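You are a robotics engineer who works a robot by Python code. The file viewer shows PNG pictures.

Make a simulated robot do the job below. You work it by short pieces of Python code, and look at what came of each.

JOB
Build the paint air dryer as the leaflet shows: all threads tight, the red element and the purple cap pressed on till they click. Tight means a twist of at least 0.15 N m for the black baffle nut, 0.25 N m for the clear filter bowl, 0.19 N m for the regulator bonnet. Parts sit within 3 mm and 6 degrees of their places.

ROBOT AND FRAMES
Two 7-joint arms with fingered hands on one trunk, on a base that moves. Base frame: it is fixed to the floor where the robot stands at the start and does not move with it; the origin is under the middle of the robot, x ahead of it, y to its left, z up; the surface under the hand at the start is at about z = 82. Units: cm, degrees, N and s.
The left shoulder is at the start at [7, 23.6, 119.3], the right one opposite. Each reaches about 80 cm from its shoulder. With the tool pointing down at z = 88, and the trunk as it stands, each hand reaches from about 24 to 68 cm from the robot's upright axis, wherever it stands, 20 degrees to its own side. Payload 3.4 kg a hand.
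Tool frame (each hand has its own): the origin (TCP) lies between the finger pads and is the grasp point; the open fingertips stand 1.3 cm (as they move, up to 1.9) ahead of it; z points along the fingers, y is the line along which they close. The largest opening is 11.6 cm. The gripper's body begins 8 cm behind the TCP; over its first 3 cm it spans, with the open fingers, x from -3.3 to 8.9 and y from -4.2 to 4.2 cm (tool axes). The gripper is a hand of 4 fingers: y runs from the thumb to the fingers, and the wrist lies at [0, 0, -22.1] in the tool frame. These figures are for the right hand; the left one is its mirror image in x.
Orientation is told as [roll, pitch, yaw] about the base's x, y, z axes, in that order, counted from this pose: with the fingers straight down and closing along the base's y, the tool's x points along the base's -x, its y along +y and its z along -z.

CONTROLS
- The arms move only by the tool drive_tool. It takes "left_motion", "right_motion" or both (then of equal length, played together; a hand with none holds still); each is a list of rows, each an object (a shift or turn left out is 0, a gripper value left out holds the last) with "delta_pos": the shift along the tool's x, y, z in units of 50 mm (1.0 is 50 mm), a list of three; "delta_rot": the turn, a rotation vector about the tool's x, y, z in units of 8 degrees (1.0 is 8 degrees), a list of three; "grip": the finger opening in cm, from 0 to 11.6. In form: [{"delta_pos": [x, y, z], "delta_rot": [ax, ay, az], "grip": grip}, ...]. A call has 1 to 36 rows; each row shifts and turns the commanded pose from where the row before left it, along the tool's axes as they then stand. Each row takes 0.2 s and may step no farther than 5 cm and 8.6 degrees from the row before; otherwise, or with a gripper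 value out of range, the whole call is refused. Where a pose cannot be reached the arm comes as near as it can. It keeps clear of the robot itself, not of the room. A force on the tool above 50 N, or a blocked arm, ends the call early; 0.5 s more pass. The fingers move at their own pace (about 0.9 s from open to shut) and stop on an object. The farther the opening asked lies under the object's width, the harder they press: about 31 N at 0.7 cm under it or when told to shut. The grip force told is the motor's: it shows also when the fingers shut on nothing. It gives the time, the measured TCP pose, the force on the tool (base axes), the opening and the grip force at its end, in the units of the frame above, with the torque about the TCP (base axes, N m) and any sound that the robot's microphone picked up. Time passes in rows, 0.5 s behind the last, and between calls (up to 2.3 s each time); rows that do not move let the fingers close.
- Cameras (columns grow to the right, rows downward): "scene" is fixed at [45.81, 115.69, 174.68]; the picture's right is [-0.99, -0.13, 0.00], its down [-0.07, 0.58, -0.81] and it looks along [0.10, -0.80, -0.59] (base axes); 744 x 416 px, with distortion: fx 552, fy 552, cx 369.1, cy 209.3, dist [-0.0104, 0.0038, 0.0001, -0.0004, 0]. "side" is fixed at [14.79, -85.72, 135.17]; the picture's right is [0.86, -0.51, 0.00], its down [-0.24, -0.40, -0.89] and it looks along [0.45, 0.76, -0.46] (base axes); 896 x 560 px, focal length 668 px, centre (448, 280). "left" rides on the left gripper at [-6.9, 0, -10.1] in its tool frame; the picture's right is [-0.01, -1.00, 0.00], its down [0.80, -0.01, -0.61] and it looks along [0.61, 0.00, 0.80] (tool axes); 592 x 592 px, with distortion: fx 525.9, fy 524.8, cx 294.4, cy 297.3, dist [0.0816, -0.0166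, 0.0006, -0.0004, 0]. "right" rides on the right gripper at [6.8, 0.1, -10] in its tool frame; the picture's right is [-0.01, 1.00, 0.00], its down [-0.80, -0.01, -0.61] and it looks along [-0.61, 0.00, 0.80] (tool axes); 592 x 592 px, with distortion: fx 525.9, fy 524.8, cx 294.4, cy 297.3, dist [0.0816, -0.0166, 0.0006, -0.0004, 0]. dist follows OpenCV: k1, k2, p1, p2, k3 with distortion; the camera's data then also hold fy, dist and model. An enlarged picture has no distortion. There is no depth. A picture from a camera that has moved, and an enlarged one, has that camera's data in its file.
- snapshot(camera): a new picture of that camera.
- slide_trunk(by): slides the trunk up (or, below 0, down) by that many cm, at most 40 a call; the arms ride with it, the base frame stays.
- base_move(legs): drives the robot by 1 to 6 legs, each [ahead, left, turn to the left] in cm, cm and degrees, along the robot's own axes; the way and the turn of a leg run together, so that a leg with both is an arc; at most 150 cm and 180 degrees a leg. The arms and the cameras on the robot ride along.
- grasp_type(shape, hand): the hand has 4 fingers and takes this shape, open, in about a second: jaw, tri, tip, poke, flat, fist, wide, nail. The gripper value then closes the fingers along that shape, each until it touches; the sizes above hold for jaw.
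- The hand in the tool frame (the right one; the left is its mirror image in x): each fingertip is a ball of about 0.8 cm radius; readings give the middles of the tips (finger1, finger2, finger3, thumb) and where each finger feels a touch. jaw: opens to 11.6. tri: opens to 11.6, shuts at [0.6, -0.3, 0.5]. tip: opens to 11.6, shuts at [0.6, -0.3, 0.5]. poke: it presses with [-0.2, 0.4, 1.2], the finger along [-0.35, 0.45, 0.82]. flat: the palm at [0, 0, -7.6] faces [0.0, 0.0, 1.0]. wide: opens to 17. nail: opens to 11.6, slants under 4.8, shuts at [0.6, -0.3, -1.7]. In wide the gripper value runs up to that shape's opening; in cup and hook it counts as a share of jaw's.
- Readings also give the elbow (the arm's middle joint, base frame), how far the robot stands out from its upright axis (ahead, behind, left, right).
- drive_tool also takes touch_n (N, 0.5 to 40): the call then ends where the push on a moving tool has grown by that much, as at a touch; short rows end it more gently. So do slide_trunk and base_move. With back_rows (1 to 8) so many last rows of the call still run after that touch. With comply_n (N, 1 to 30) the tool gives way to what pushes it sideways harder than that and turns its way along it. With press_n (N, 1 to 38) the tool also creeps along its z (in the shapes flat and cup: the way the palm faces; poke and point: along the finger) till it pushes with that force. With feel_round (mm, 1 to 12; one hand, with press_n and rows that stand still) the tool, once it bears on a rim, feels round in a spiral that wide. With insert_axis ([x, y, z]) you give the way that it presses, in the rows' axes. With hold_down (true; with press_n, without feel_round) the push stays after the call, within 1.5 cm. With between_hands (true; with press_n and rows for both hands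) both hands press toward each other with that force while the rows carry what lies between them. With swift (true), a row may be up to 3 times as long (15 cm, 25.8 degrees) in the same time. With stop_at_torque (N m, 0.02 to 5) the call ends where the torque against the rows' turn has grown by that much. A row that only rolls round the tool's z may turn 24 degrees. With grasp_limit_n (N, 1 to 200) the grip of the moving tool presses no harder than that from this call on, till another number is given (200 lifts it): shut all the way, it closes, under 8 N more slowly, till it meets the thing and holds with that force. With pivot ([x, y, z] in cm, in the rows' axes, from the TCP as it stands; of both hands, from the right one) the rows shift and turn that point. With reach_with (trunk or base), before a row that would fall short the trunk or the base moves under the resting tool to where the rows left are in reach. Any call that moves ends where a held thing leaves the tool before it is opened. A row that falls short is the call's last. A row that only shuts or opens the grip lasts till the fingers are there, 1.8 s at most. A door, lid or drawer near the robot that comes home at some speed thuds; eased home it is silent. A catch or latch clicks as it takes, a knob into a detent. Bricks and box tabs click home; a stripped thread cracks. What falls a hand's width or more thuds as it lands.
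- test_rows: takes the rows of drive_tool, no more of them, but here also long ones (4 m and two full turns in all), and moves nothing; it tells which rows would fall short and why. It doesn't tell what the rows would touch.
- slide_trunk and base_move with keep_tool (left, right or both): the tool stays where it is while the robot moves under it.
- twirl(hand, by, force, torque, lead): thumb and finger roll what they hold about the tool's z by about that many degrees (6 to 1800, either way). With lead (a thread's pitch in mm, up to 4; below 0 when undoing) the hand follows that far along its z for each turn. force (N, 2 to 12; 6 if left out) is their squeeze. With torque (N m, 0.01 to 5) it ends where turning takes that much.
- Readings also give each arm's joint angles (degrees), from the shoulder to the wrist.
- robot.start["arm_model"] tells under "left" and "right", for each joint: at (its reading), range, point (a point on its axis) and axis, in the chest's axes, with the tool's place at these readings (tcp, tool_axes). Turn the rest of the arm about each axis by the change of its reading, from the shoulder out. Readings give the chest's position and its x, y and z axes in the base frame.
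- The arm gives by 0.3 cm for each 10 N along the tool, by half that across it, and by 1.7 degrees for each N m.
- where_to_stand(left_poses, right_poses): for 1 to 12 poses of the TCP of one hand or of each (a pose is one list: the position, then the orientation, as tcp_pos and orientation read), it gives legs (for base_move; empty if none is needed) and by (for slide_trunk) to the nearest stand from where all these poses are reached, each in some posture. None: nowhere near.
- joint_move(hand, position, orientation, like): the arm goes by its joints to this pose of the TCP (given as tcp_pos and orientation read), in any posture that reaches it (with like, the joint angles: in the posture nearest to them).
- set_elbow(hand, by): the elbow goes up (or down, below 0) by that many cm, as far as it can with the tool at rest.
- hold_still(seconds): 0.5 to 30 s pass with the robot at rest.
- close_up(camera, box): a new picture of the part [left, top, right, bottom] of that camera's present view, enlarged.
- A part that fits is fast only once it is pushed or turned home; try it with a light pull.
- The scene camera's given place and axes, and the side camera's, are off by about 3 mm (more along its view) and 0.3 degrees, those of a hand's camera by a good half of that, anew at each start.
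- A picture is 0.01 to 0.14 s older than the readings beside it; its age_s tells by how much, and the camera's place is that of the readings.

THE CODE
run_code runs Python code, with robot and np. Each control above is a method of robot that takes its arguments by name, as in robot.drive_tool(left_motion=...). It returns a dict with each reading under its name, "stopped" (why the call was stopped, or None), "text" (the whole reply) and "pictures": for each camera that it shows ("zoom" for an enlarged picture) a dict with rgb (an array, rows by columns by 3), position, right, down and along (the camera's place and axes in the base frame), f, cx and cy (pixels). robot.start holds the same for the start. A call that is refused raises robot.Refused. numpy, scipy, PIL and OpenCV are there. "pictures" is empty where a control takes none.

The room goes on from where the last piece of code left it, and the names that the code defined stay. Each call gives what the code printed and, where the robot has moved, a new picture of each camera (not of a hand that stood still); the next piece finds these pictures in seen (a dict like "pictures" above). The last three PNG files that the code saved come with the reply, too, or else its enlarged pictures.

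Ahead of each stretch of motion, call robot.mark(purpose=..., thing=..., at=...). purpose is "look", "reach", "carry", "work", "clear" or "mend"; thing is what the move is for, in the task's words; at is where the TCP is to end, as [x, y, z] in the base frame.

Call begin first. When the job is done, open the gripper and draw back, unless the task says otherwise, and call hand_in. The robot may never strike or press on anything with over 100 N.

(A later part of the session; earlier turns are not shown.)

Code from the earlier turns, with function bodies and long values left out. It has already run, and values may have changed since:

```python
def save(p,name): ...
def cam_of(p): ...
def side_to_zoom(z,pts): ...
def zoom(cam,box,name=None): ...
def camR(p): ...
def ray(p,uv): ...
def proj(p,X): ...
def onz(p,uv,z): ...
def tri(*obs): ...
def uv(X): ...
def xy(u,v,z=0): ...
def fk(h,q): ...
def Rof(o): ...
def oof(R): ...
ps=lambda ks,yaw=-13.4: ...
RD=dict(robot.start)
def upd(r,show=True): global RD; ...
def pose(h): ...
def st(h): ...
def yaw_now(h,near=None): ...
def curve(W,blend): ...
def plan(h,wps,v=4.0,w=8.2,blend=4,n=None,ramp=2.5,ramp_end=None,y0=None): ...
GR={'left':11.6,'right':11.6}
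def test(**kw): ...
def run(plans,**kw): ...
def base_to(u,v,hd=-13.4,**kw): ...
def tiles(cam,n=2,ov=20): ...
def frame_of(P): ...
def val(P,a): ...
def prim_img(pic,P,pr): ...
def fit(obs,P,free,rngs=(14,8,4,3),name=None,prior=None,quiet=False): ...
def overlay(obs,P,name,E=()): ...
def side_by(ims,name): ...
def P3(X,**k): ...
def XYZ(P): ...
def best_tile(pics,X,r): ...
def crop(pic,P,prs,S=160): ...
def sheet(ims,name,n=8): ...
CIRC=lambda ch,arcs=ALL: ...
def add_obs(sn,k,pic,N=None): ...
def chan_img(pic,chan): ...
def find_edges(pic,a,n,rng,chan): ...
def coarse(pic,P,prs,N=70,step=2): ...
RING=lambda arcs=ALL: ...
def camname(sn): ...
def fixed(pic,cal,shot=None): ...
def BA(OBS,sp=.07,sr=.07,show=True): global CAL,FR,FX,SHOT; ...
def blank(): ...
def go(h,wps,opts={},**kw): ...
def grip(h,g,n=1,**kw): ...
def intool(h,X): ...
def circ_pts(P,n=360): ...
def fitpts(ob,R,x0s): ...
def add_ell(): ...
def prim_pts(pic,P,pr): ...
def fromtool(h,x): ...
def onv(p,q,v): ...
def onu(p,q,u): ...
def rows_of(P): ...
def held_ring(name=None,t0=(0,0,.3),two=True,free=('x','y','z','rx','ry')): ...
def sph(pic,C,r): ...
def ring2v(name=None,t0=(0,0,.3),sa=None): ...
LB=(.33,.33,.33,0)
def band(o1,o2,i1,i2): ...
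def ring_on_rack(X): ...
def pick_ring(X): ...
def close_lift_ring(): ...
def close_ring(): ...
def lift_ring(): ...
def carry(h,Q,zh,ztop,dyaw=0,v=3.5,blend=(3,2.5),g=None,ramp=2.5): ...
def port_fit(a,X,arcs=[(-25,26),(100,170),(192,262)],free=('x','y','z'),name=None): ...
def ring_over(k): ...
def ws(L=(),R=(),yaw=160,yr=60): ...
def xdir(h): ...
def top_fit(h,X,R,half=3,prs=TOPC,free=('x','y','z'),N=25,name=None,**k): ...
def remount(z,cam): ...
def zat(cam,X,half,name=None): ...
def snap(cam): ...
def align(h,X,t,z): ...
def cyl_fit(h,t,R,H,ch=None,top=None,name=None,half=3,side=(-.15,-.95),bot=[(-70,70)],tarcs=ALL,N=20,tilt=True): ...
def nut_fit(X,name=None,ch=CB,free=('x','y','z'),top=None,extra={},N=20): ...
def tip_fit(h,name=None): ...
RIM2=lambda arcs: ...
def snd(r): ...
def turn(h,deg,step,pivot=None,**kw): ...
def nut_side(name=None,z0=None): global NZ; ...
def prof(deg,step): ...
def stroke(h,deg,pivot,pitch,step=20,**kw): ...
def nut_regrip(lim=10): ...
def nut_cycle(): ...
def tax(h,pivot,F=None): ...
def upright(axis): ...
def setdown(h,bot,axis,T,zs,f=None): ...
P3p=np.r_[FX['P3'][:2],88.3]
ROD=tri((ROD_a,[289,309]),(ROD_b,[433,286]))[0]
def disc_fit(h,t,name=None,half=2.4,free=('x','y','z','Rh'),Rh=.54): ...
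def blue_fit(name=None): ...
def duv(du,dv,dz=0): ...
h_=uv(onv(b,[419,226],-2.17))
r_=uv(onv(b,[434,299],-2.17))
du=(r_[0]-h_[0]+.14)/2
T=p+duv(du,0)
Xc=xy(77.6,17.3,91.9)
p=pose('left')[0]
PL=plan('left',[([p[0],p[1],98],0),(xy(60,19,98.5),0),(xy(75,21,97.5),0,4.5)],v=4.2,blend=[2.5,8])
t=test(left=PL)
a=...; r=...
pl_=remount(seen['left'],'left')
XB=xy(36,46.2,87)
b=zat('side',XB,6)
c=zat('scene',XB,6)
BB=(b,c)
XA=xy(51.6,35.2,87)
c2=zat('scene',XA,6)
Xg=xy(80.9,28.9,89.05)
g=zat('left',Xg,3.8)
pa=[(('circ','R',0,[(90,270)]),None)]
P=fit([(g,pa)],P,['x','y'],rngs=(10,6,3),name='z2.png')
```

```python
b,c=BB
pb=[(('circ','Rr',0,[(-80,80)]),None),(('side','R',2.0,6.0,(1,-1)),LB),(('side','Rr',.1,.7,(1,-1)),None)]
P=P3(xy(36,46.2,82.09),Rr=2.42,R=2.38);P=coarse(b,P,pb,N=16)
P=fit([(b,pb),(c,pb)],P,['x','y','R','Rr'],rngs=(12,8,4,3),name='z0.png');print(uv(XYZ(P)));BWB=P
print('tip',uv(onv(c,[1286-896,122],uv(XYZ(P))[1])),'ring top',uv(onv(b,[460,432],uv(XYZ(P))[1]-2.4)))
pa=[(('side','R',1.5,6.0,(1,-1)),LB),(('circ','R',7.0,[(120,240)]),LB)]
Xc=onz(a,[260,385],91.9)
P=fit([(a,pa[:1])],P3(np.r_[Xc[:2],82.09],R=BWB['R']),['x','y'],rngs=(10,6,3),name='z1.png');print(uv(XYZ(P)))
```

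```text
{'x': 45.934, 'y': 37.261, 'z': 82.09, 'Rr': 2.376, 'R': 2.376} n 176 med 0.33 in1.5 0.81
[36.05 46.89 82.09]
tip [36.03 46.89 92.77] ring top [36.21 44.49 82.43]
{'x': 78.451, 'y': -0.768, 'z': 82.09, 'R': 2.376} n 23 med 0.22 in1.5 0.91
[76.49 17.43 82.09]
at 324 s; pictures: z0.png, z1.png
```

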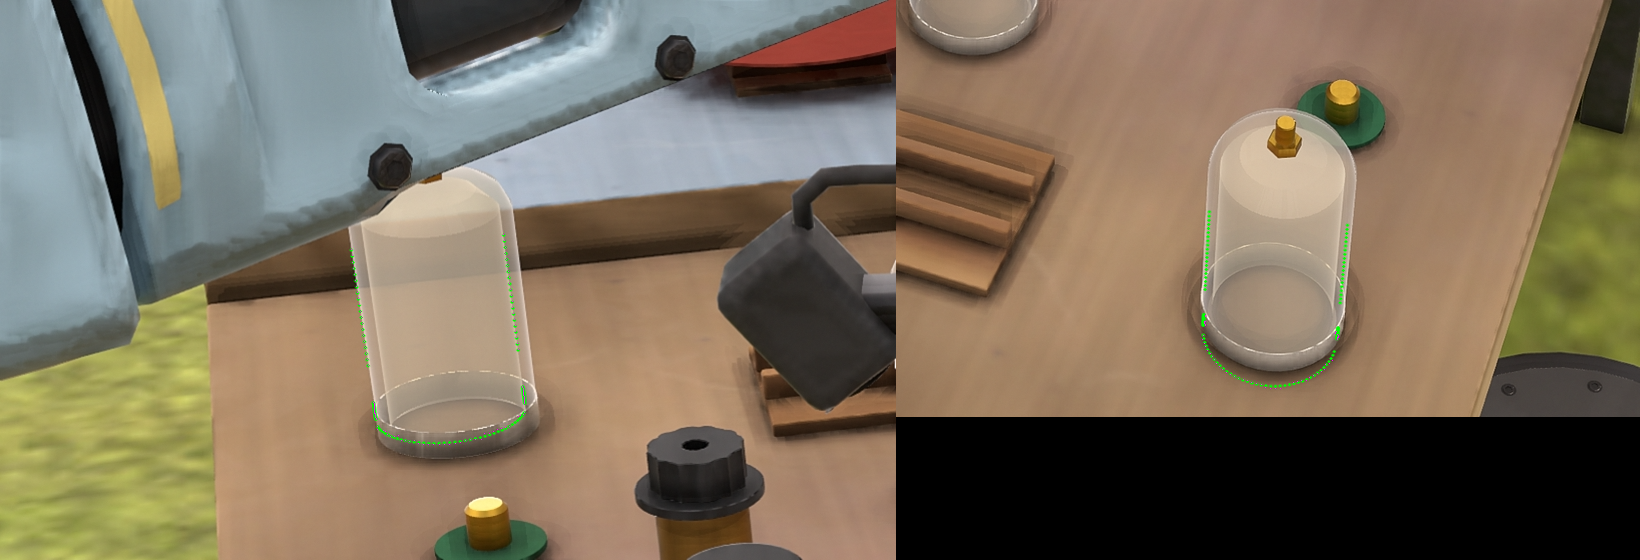

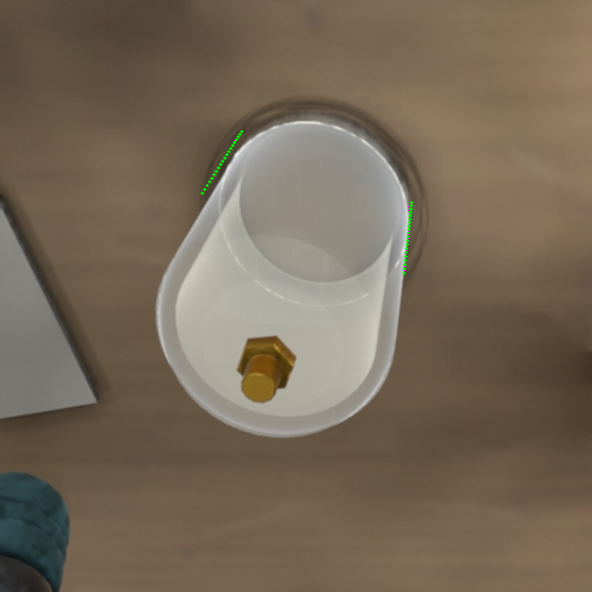

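```python
X,e=tri((b,[457,402]),(c,[378,298]));print('collar top centre',uv(X),e)
v0=uv(X)[1]
print('R',np.linalg.norm(onz(b,[375,408],X[2])-onz(b,[539,398],X[2]))/2,np.linalg.norm(onz(c,[306,293],X[2])-onz(c,[450,303],X[2]))/2)
print('tip',uv(onv(c,[390,121],v0)),'bottom front',uv(onv(b,[459,458.5],v0-2.5)))
XA_=onz(c2,[383,305],X[2]);print('A',uv(XA_),uv(onv(c2,[383,133],uv(XA_)[1])))
Xc1=onz(a,[313.5,213],X[2]);print('C collar',uv(Xc1),np.linalg.norm(onz(a,[219,205],X[2])-onz(a,[409,221],X[2]))/2,'tip',uv(onu(a,[260,385],uv(Xc1)[0])))
BWB=X
```

```text
collar top centre [36.24 45.98 82.86] [0.03 0.03]
R 2.5993283663901336 2.558525290144478
tip [36.25 45.98 91.83] bottom front [36.06 43.48 81.95]
A [51.76 35.41 82.86] [51.72 35.41 91.85]
C collar [77.36 17.07 82.86] 2.577202492119807 tip [77.36 17.18 92.05]
at 324 s; pictures: none, as the robot has not moved
```

```python
Xc=xy(77.38,17.12,91.85)
PL=plan('left',[(xy(76.6,18.5,96),0,5.4),([Xc[0],Xc[1],94],0),([Xc[0],Xc[1],88.2],0)],v=2.0,blend=[1,1.2],ramp=1.5,ramp_end=2)
t=test(left=PL);print(t)
r=run({'left':PL});print(r.get('left_touch'))
a=zat('left',Xc-[0,0,4.5],6);save(a,'z0.png')
```

```text
every row is in reach
left fingertips at the last pose, as now bent (base frame): [[75.8, -7.1, 87.5], [79.5, -8.0, 87.5], [82.6, 4.7, 87.4], [78.9, 5.5, 87.5]]
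left t 326.4 p [79.17 -1.27 87.93] uv [77.31 17.11] o [0.1, -0.1, 166.2] F [0.9, 0.3, 0.4] T [0.05, -0.02, 0.01] open 5.41 0.1 q [83.4, 39.9, -97.1, 87.0, 85.6, -78.2, -21.0] stopped None
   err [-0.07  0.01 -0.27] rows 9
None
at 326 s; pictures: scene, left, side, z0.png
```

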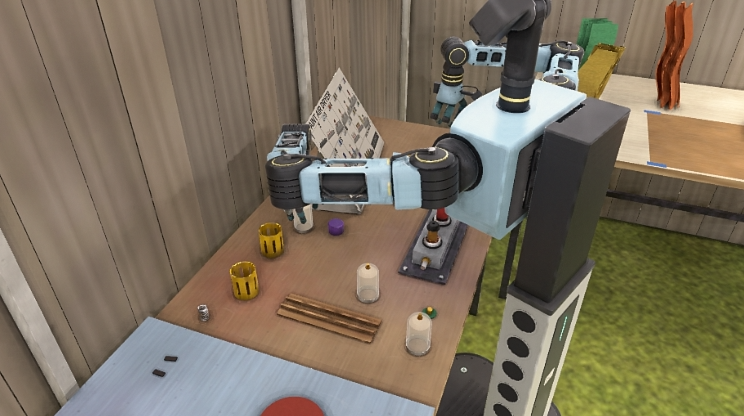

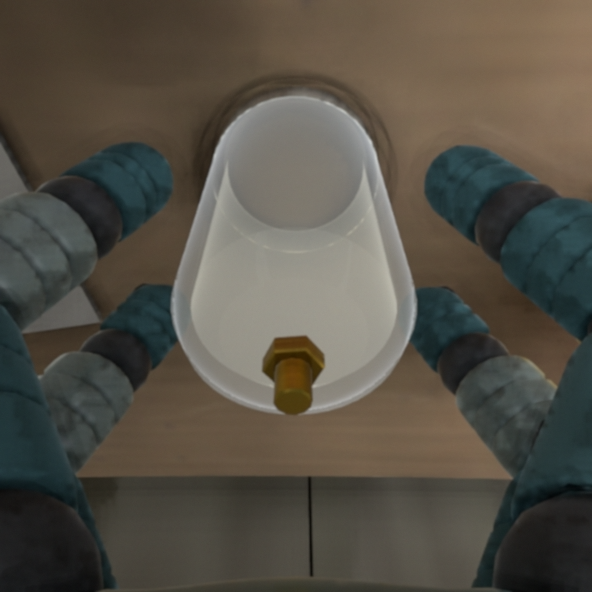

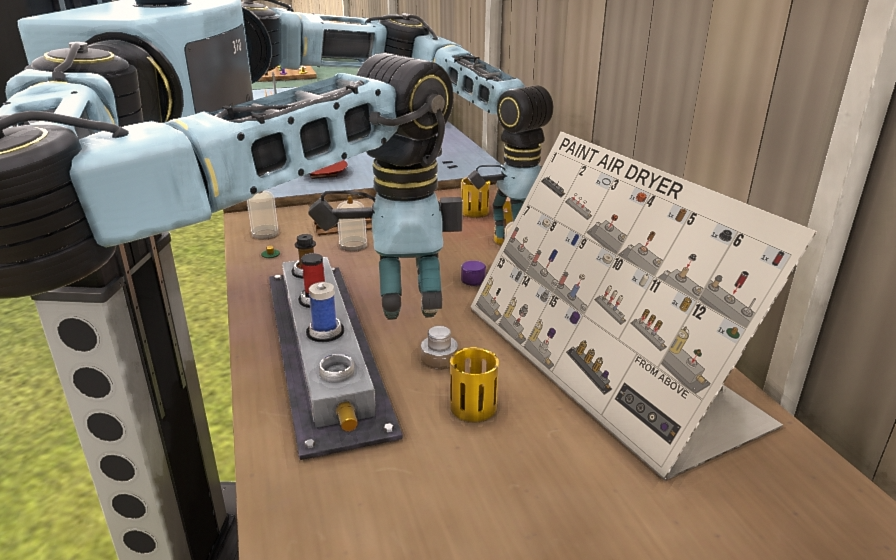

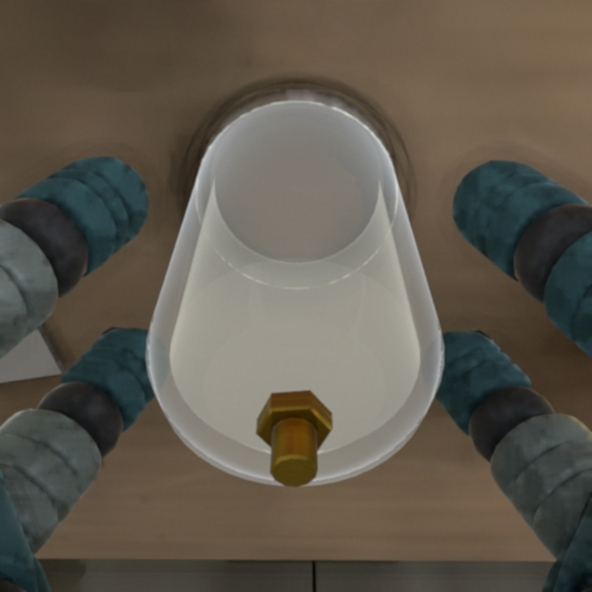

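```python
Xt=onz(a,[294,471],91.85);Xcol=onz(a,[300,194],82.86)
print(uv(Xt),uv(Xcol),uv(onz(a,[300,100],82.86)),uv(onz(a,[300,288],82.86)))
BPR=[(('circ','Rc',.8,[(-50,50)]),LB),(('side','R',2.0,6.0,(1,-1)),LB),(('circ','Rt',lambda P:P['H'],[(80,280)]),None),(('circ','Ri',0,[(110,250)]),None)]
X0=(onz(a,[300,100],82.86)+onz(a,[300,288],82.86))/2
P=P3(np.r_[X0[:2],82.07],Rc=2.55,R=2.5,Rt=.3,Ri=2.15,H=9.78,rx=0,ry=0)
overlay([(a,BPR)],P,'z0.png');print(uv(X0))
```

```text
[77.51 17.04 91.85] [77.33 17.14 82.86] [75.02 17.13 82.86] [80.12 17.16 82.86]
[77.57 17.14 82.86]
at 326 s; pictures: z0.png
```

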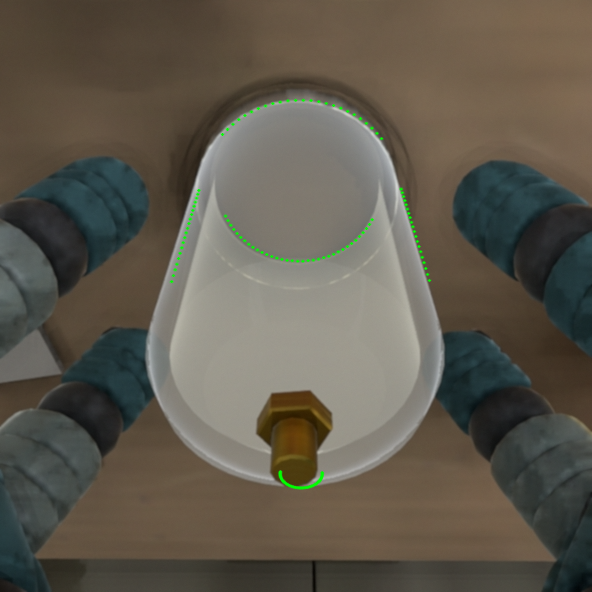

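```python
P=fit([(a,BPR)],P,['x','y','rx','ry'],rngs=(10,6),quiet=True)
P=fit([(a,BPR)],P,['x','y','rx','ry','R','Rt'],rngs=(6,4,3),name='z0.png')
BREF=dict(P);X_,R_=frame_of(P);print('bottom',uv(X_),intool('left',X_),'axis in tool',pose('left')[1].T@R_[:,2]);AX0=pose('left')[1].T@R_[:,2]-pose('left')[1].T@np.array([0,0,1.])
t=intool('left',X_+5.4*R_[:,2]);print(t)
r=upd(robot.drive_tool(left_motion=[dict(delta_pos=[float(t[0]/5),float(t[1]/5),-.1/5],grip=4.4),dict(delta_pos=[0,0,0],grip=0)]+[dict(delta_pos=[0,0,0])]*2,grasp_limit_n=10));GR['left']=0
st('left');print(RD['left_fingertips'],r.get('left_touch'))
def bowl_fit(h,tz,name=None,N=16,prs=None):
    prs=BPR if prs is None else prs
    X=fromtool(h,[0,0,tz]);a=zat(h,X+[0,0,5],5.6)
    P={**BREF,'x':X[0],'y':X[1],'z':X[2],'rx':0,'ry':0}
    P=coarse(a,P,prs,N=N);P=fit([(a,prs)],P,['x','y','rx','ry'],rngs=(12,8),quiet=True);P=fit([(a,prs)],P,['x','y','z','rx','ry'],rngs=(6,4,3),name=name)
    X_,R_=frame_of(P);print('  bottom',uv(X_),'tool',intool(h,X_),'axis in tool (deg)',np.degrees(pose(h)[1].T@R_[:,2])[:2].round(1),'tip',uv(X_+P['H']*R_[:,2]));return P,X_,R_[:,2]
P,bot,ax=bowl_fit('left',pose('left')[0][2]-82.07,'z1.png')
```

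```text
<string>:28: RuntimeWarning: invalid value encountered in arccos
{'x': 79.431, 'y': -1.386, 'z': 82.07, 'Rc': 2.55, 'R': 2.549, 'Rt': 0.331, 'Ri': 2.15, 'H': 9.78, 'rx': -0.011, 'ry': -0.567} n 150 med 0.35 in1.5 1.0
bottom [77.59 17.06 82.07] [0.29 0.04 5.86] axis in tool [-0.01  0.   -1.  ]
[0.23 0.06 0.46]
left t 328.0 p [79.53 -1.36 88.1 ] uv [77.68 17.11] o [0.2, -0.1, 166.2] F [0.2, 0.5, -1.0] T [-0.01, -0.01, -0.01] open 3.51 9.8 q [83.5, 39.5, -96.9, 86.1, 85.7, -78.4, -21.5] stopped None
[[-1.86, 2.38, 0.31], [1.87, 2.51, 0.42], [1.91, -2.44, 0.43], [-1.9, -2.44, 0.47]] [[-1.57, 1.88, 0.39], [1.52, 2.0, 0.45], [1.5, -1.88, 0.42], [-1.57, -2.05, 0.38]]
{'x': 79.485, 'y': -1.399, 'z': 82.253, 'Rc': 2.55, 'R': 2.549, 'Rt': 0.331, 'Ri': 2.15, 'H': 9.78, 'rx': -0.169, 'ry': -0.547} n 122 med 0.13 in1.5 0.95
  bottom [77.64 17.06 82.25] tool [-0.02  0.03  5.85] axis in tool (deg) [-0.7  0.2] tip [77.55 17.07 92.03]
at 328 s; pictures: scene, left, side, z0.png, z1.png
```

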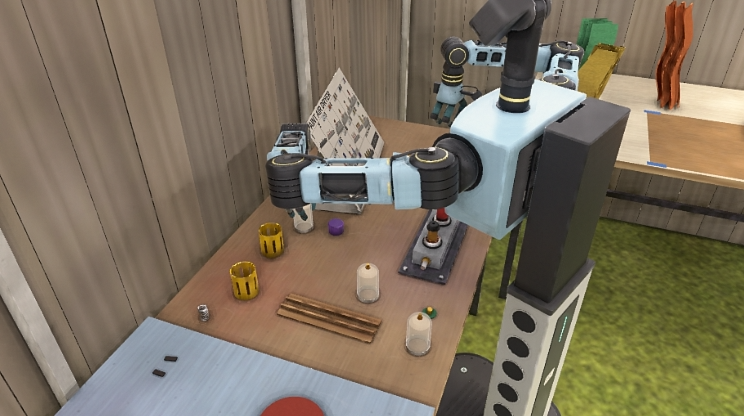

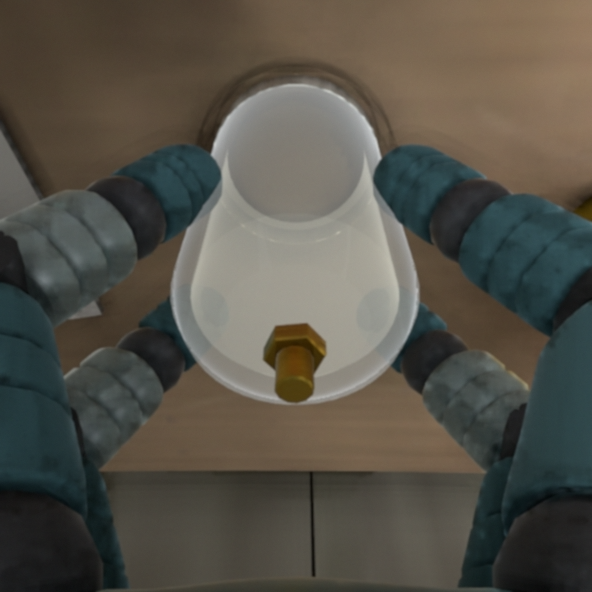

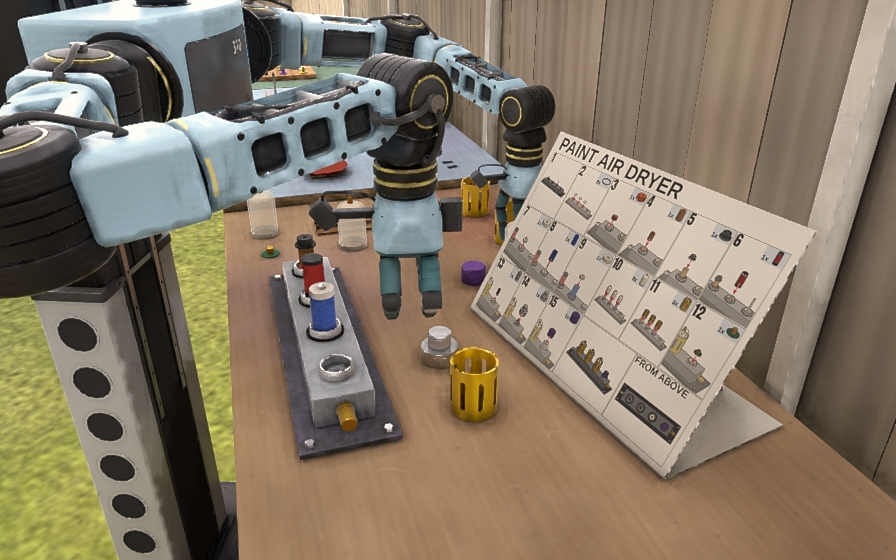

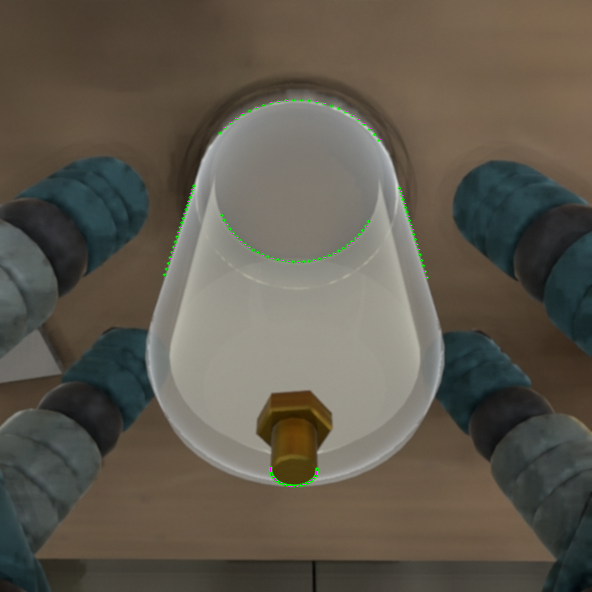

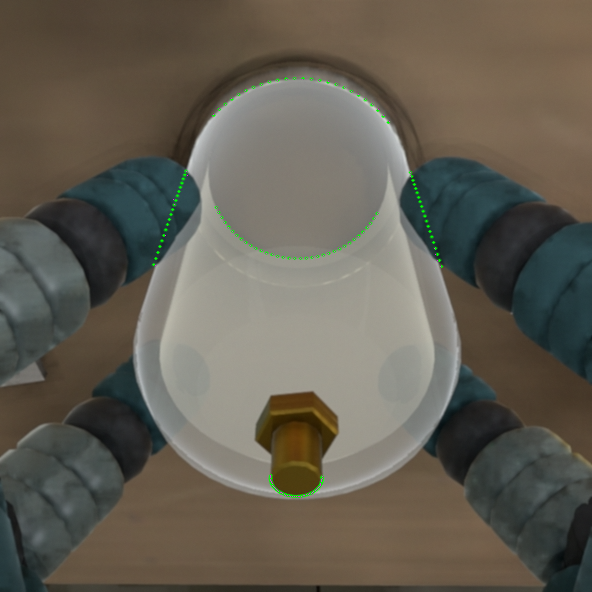

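```python
T=xy(41.38,-2.06,101.3)
robot.mark(purpose='carry',thing='clear filter bowl',at=[T[0],T[1],94.3])
p=pose('left')[0]
PL=plan('left',[(p+duv(0,0,2.5),0),(xy(75,19.5,98),0),(xy(60,16,102.5),40),([T[0],T[1],102.6],120),(T,120)],v=3.8,blend=[1.5,5,8,1.2],ramp=3,ramp_end=3)
t=test(left=PL);print(t,len(PL))
if t.startswith('every'):
    r=run({'left':PL});snd(r)
    P,bot,ax=bowl_fit('left',5.9,'z0.png')
    b=zat('side',P3p+[0,0,7],8);save(b,'z1.png')
```

```text
every row is in reach
left fingertips at the last pose, as now bent (base frame): [[42.5, -12.7, 100.8], [41.5, -9.0, 100.8], [36.8, -10.4, 100.8], [37.9, -14.0, 100.8]] 22
left t 332.7 p [ 39.78 -11.55 101.34] uv [41.37 -2.02] o [0.2, 0.4, -73.7] F [-0.4, 0.1, -0.2] T [0.0, -0.01, -0.04] open 3.44 10.2 q [105.5, -7.6, -91.9, 103.0, 104.4, -83.0, 160.7] stopped None
   err [0.   0.04 0.04] rows 21
["left joints allow a turn about the tool's z of: [330.0, -10.0]"]
{'x': 39.846, 'y': -11.513, 'z': 95.493, 'Rc': 2.55, 'R': 2.549, 'Rt': 0.331, 'Ri': 2.15, 'H': 9.78, 'rx': 1.012, 'ry': 0.232} n 121 med 0.24 in1.5 0.93
  bottom [41.43 -1.97 95.49] tool [-0.02  0.05  5.85] axis in tool (deg) [-0.6  0.1] tip [ 41.51  -2.12 105.27]
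at 333 s; pictures: scene, left, side, z0.png, z1.png
```

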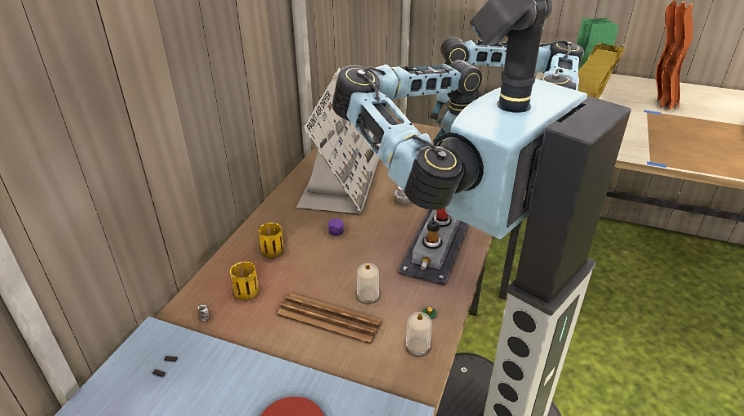

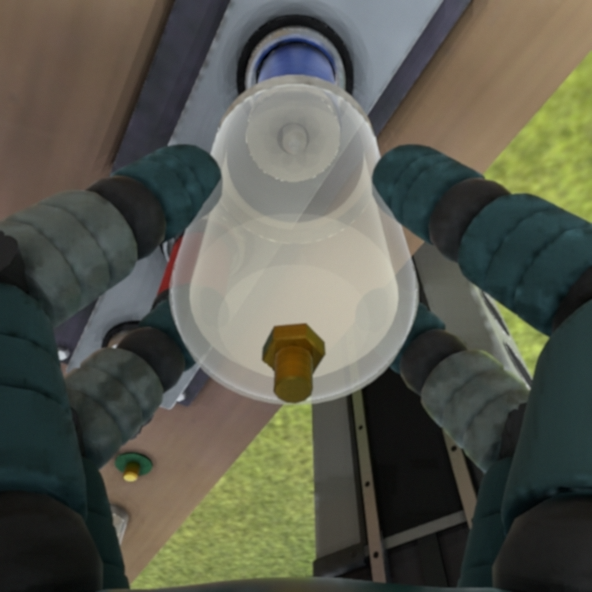

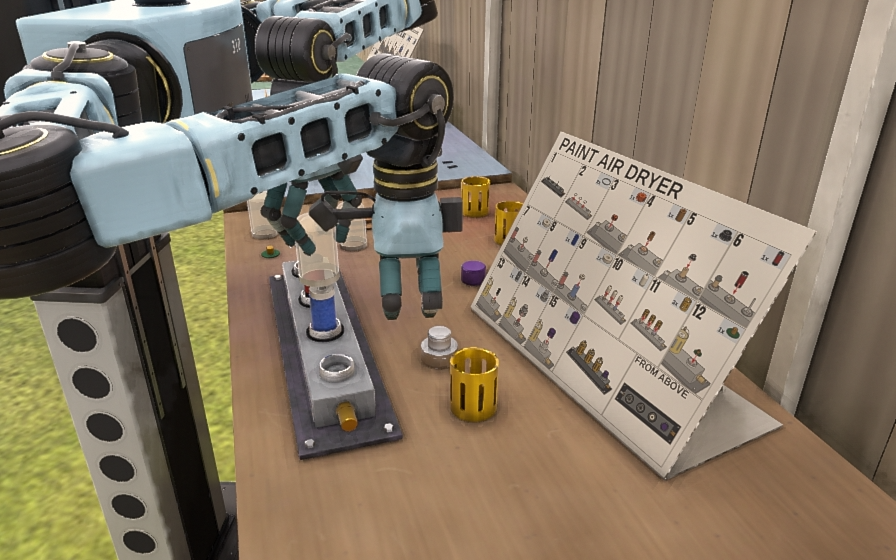

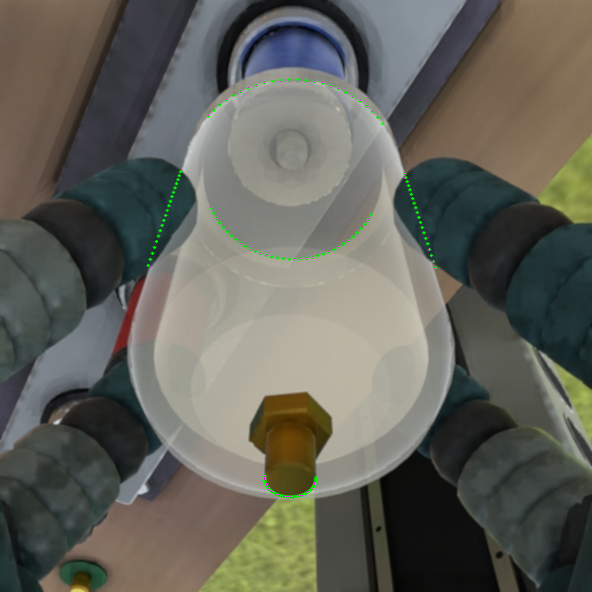

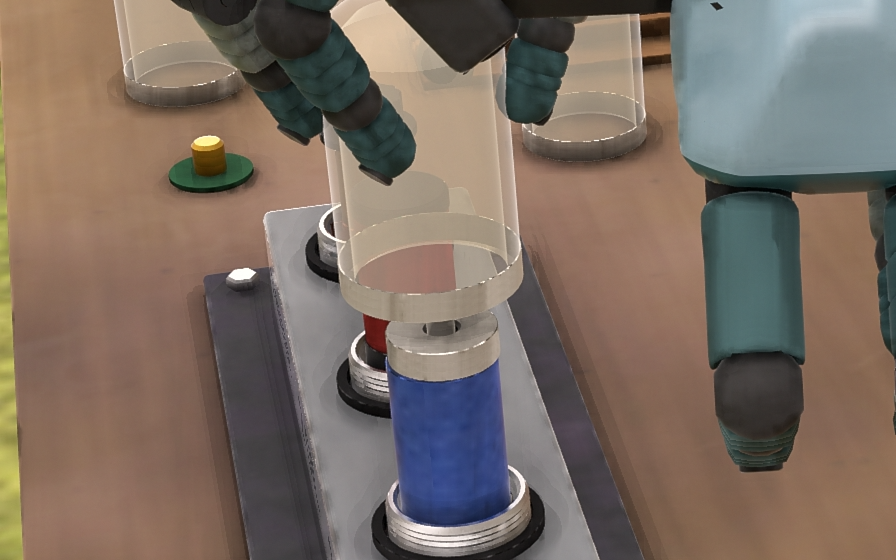

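```python
a=zat('left',fromtool('left',[0,0,5.9])+[0,0,5],5.6)
rod_l=onz(a,[291,151],94.45);print('rod by left',uv(rod_l),'bowl',uv(bot),'side collar',uv(onv(b,[430.5,253],-2.17)))
Pp,prs=port_fit(zat('left',P3p,3.5),P3p,arcs=[(-70,70)],free=('x','y'))
T=(XYZ(Pp)+rod_l)/2
PL=setdown('left',bot,pose('left')[1]@np.array([0,0,-1.]),T,[95.1,94.5,93.7,92.7,91.7,90.7,89.9,89.3,88.95,88.8])
r=run({'left':PL},touch_n=2.5);snd(r)
P,bot,ax=bowl_fit('left',5.9,'z0.png')
b=zat('side',P3p+[0,0,1],3.5);a=zat('left',P3p+[0,0,.5],3.5);side_by([a['rgb'],b['rgb']],'z1.png')
```

```text
rod by left [41.63 -2.22 94.45] bowl [41.43 -1.97 95.49] side collar [41.43 -2.17 96.24]
{'x': 39.911, 'y': -11.658, 'z': 88.3, 'R': 2.0} n 35 med 0.15 in1.5 1.0
port [41.53 -2.09 88.3 ]
left t 337.3 p [ 39.69 -11.88  94.44] uv [41.36 -2.36] o [0.1, -0.1, -73.6] F [0.4, -0.4, -0.2] T [-0.01, -0.04, 0.0] open 3.37 10.1 q [100.4, -9.7, -100.9, 103.0, 97.3, -75.5, 162.1] stopped None
   err [-0.2  -0.15 -0.21] rows 10
["left joints allow a turn about the tool's z of: [330.0, -10.0]"]
{'x': 39.819, 'y': -12.123, 'z': 88.426, 'Rc': 2.55, 'R': 2.549, 'Rt': 0.331, 'Ri': 2.15, 'H': 9.78, 'rx': -1.835, 'ry': -0.473} n 111 med 0.33 in1.5 0.84
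  bottom [41.54 -2.57 88.43] tool [-0.26  0.04  6.01] axis in tool (deg) [1.8 0.2] tip [41.39 -2.28 98.2 ]
at 337 s; pictures: scene, left, side, z0.png, z1.png
```

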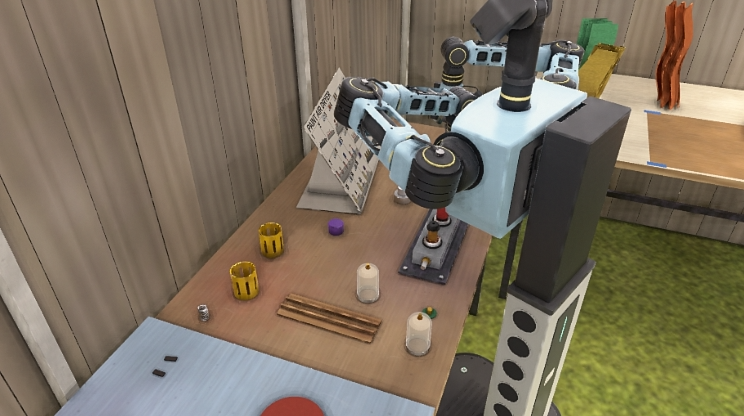

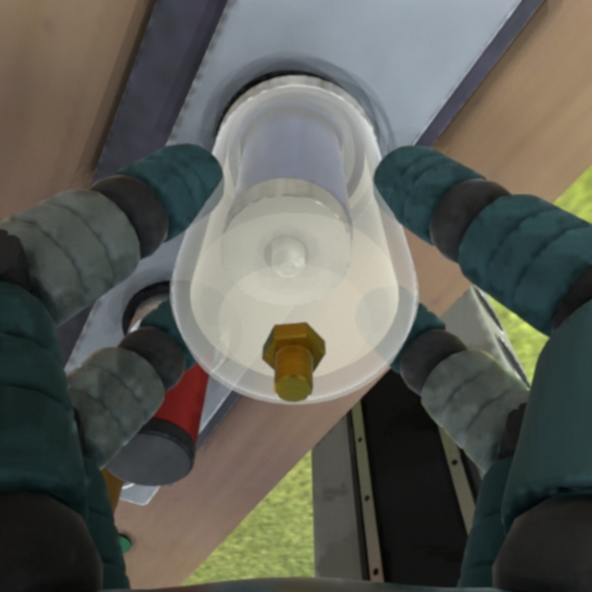

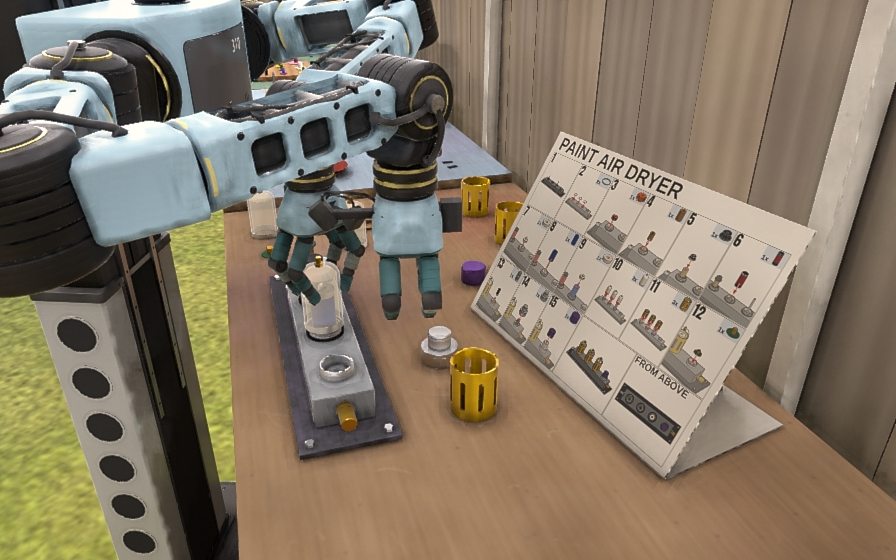

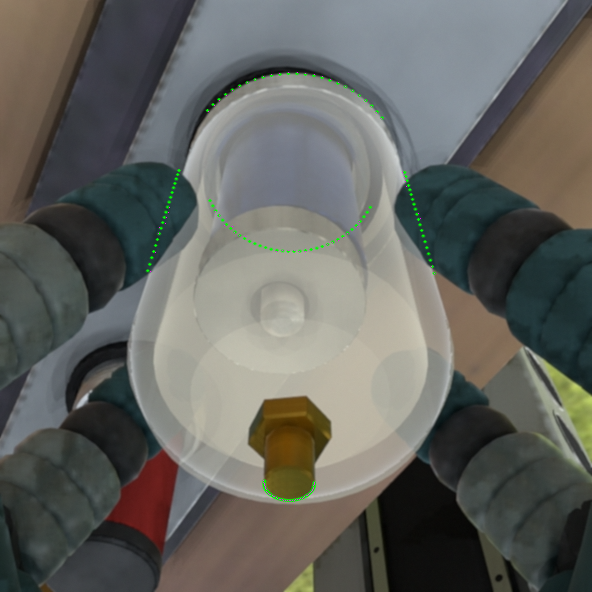

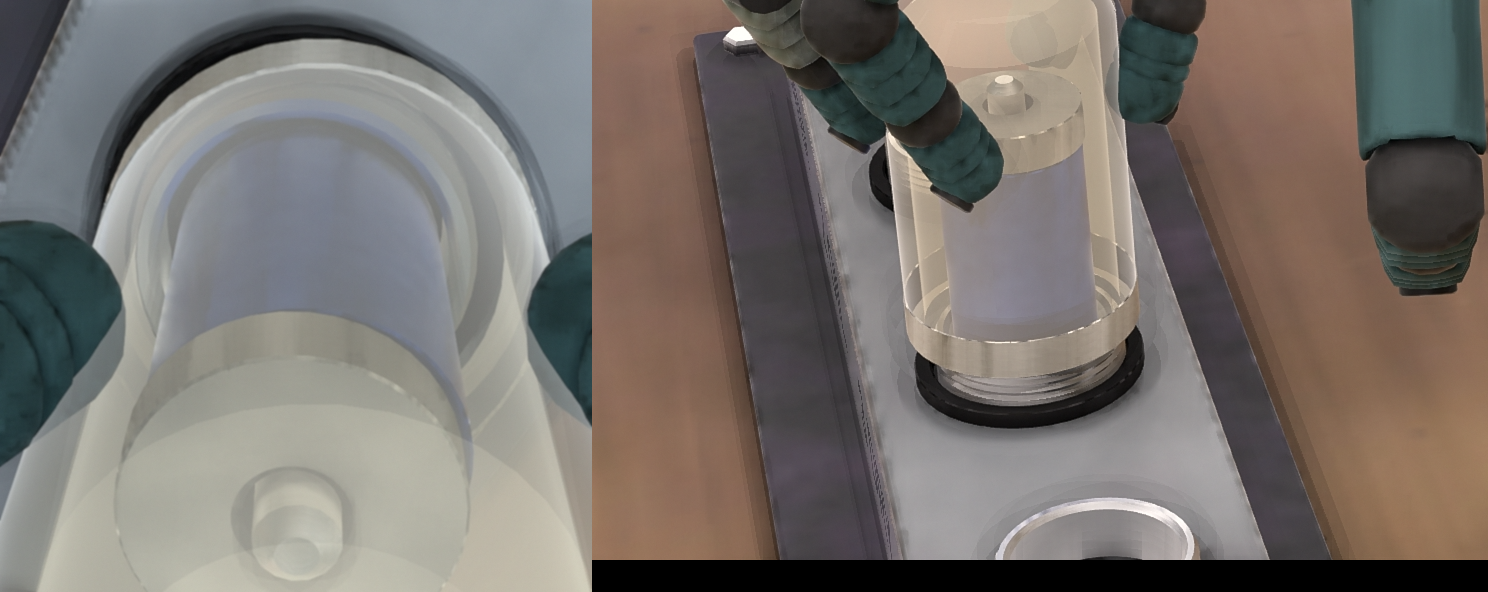

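```python
rod_l=onz(a,[296,553],94.45);bot=fromtool('left',[-.02,.05,5.87])
print('rod by left',uv(rod_l),'bowl',uv(bot),'side collar',uv(onv(b,[429,289],-2.3)),'side rod',uv(onv(b,[412,80],-2.17)))
print('neck by left',uv(onz(a,[306,235],88.3)),uv(onz(a,[134,250],88.3)),uv(onz(a,[478,250],88.3)))
```

```text
rod by left [41.54 -2.22 94.45] bowl [41.43 -2.35 88.57] side collar [41.43 -2.3  89.26] side rod [41.51 -2.17 94.42]
neck by left [41.69 -2.55 88.3 ] [43.35 -1.36 88.3 ] [39.84 -3.43 88.3 ]
at 337 s; pictures: none, as the robot has not moved
```

```python
T=bot+duv(.10,.16)
PL=setdown('left',bot,pose('left')[1]@np.array([0,0,-1.]),T,[88.52,88.4,88.25,88.1,87.95,87.8,87.65,87.5],f=[.8])
r=run({'left':PL},touch_n=3);snd(r)
b=zat('side',P3p+[0,0,1],3.5);a=zat('left',P3p+[0,0,.5],3.5);side_by([a['rgb'],b['rgb']],'z1.png')
```

```text
left t 339.3 p [ 39.74 -11.61  93.98] uv [41.35 -2.08] o [0.0, -0.1, -73.6] F [-1.1, -1.6, -0.3] T [-0.01, -0.01, -0.01] open 3.39 9.8 q [100.0, -9.3, -101.5, 103.5, 96.6, -75.1, 162.3] stopped stopped in row 8 (left hand): the force on the tool changed by as much as was asked; the commanded pose now lies on the row's line, as far along as the tool got
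   err [-0.1   0.14  0.61] rows 8
["left joints allow a turn about the tool's z of: [330.0, -10.0]", "stopped in row 8 (left hand): the force on the tool changed by as much as was asked; the commanded pose now lies on the row's line, as far along as the tool got"]
at 339 s; pictures: scene, left, side, z1.png
```

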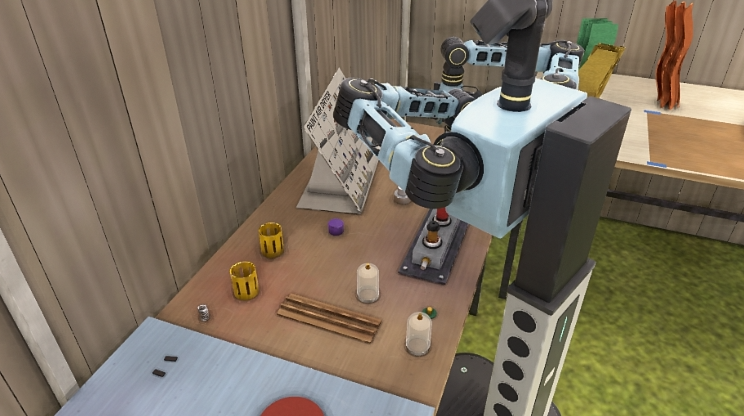

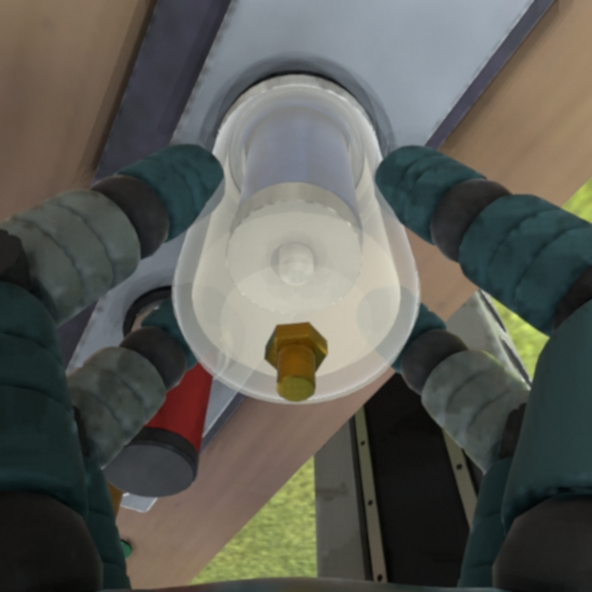

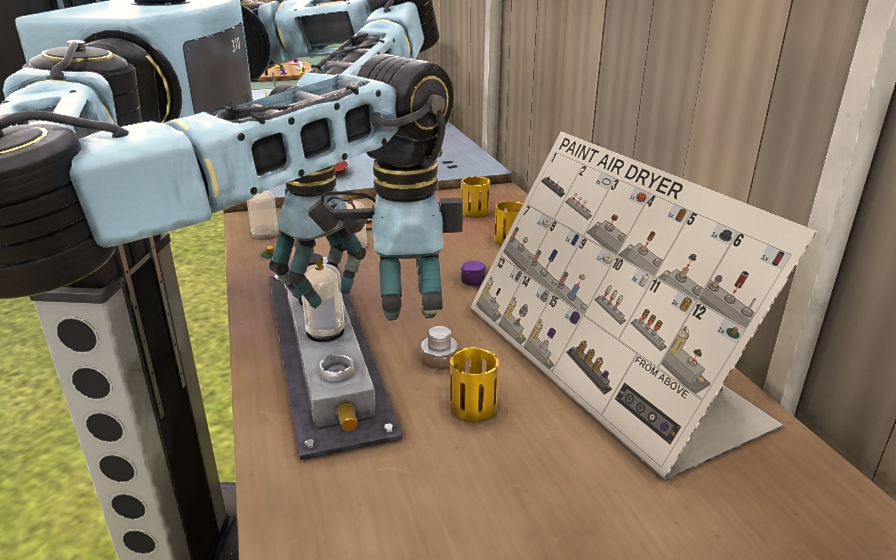

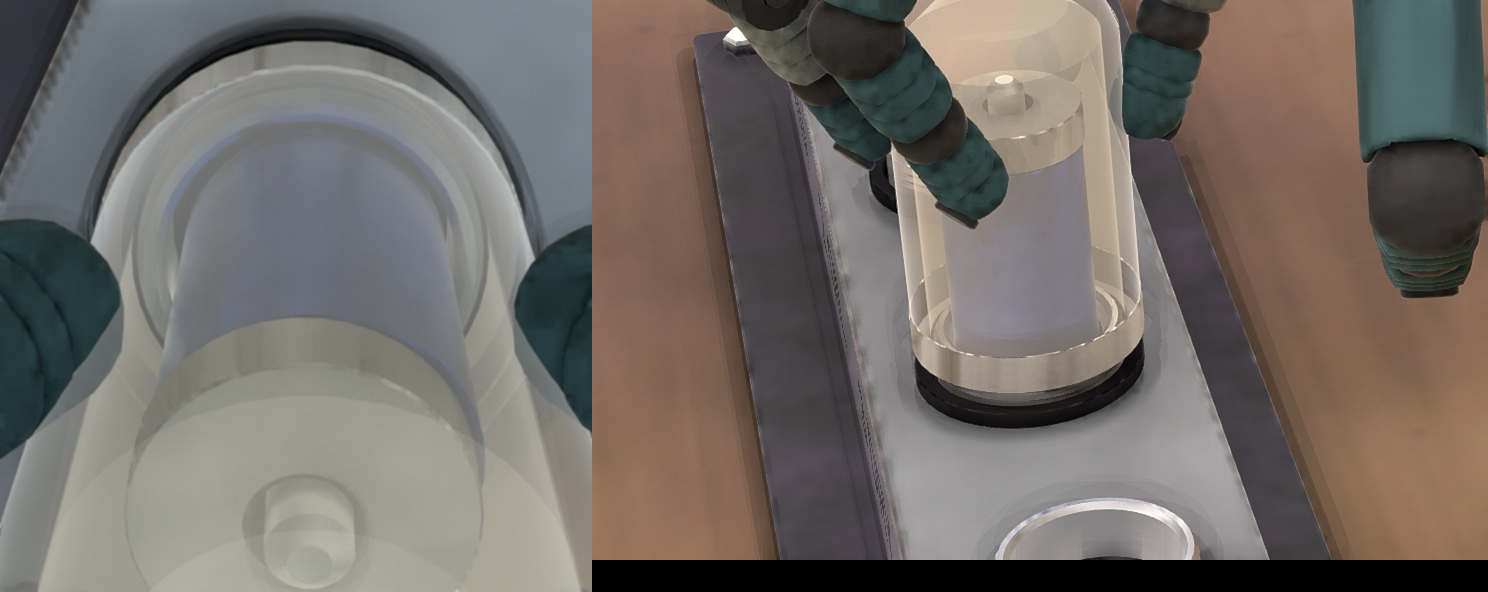

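```python
def roll(h,deg,step=18,**kw):
    rows=[dict(delta_rot=[0,0,float(a_/8)]) for a_ in prof(deg,step)]
    y0=RD[h+'_joint angles'][6];p0=pose(h)[0]
    r=upd(robot.drive_tool(**{h+'_motion':rows},**kw))
    print(' roll',deg,'t',RD['clock'],'dq7',round(RD[h+'_joint angles'][6]-y0,1),'q7',RD[h+'_joint angles'][6],'uv',uv(pose(h)[0]),'dz',round(pose(h)[0][2]-p0[2],2),'o',RD[h+'_orientation'],'F',RD[h+'_force'],'T',RD[h+'_wrist_torque'],'elbow z',RD[h+'_elbow'][2],r['stopped'],[l for l in r['text'].split('\n') if 'heard' in l])
    return r
def collar_z(Pt,z0,name=None,R=2.56):
    b=zat('side',np.r_[Pt[:2],88.5],3.2)
    prs=[(('circ','R',0,[(-45,45)]),LB)]
    P=fit([(b,prs)],P3(np.r_[Pt[:2],z0],R=R),['z'],rngs=(12,6,3),name=name,quiet=True);print('  collar bottom z',round(P['z'],3));return P['z'],b
P3s=xy(41.53,-2.1,88.3)
cz,b=collar_z(P3s,88.1)
robot.mark(purpose='work',thing='clear filter bowl',at=[float(x) for x in pose('left')[0]-[0,0,.8]])
r=roll('left',322,16,press_n=4,stop_at_torque=.28)
cz,b=collar_z(P3s,cz-.15,'z0.png')
```

```text
collar bottom z 88.025
 roll 322 t 344.4 dq7 -321.7 q7 -159.4 uv [41.56 -1.95 93.71] dz -0.27 o [-0.2, 0.1, -35.5] F [-2.6, -2.3, 1.5] T [-0.03, -0.01, 0.05] elbow z 119.1 None []
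  collar bottom z 87.836
at 344 s; pictures: scene, left, side, z0.png
```

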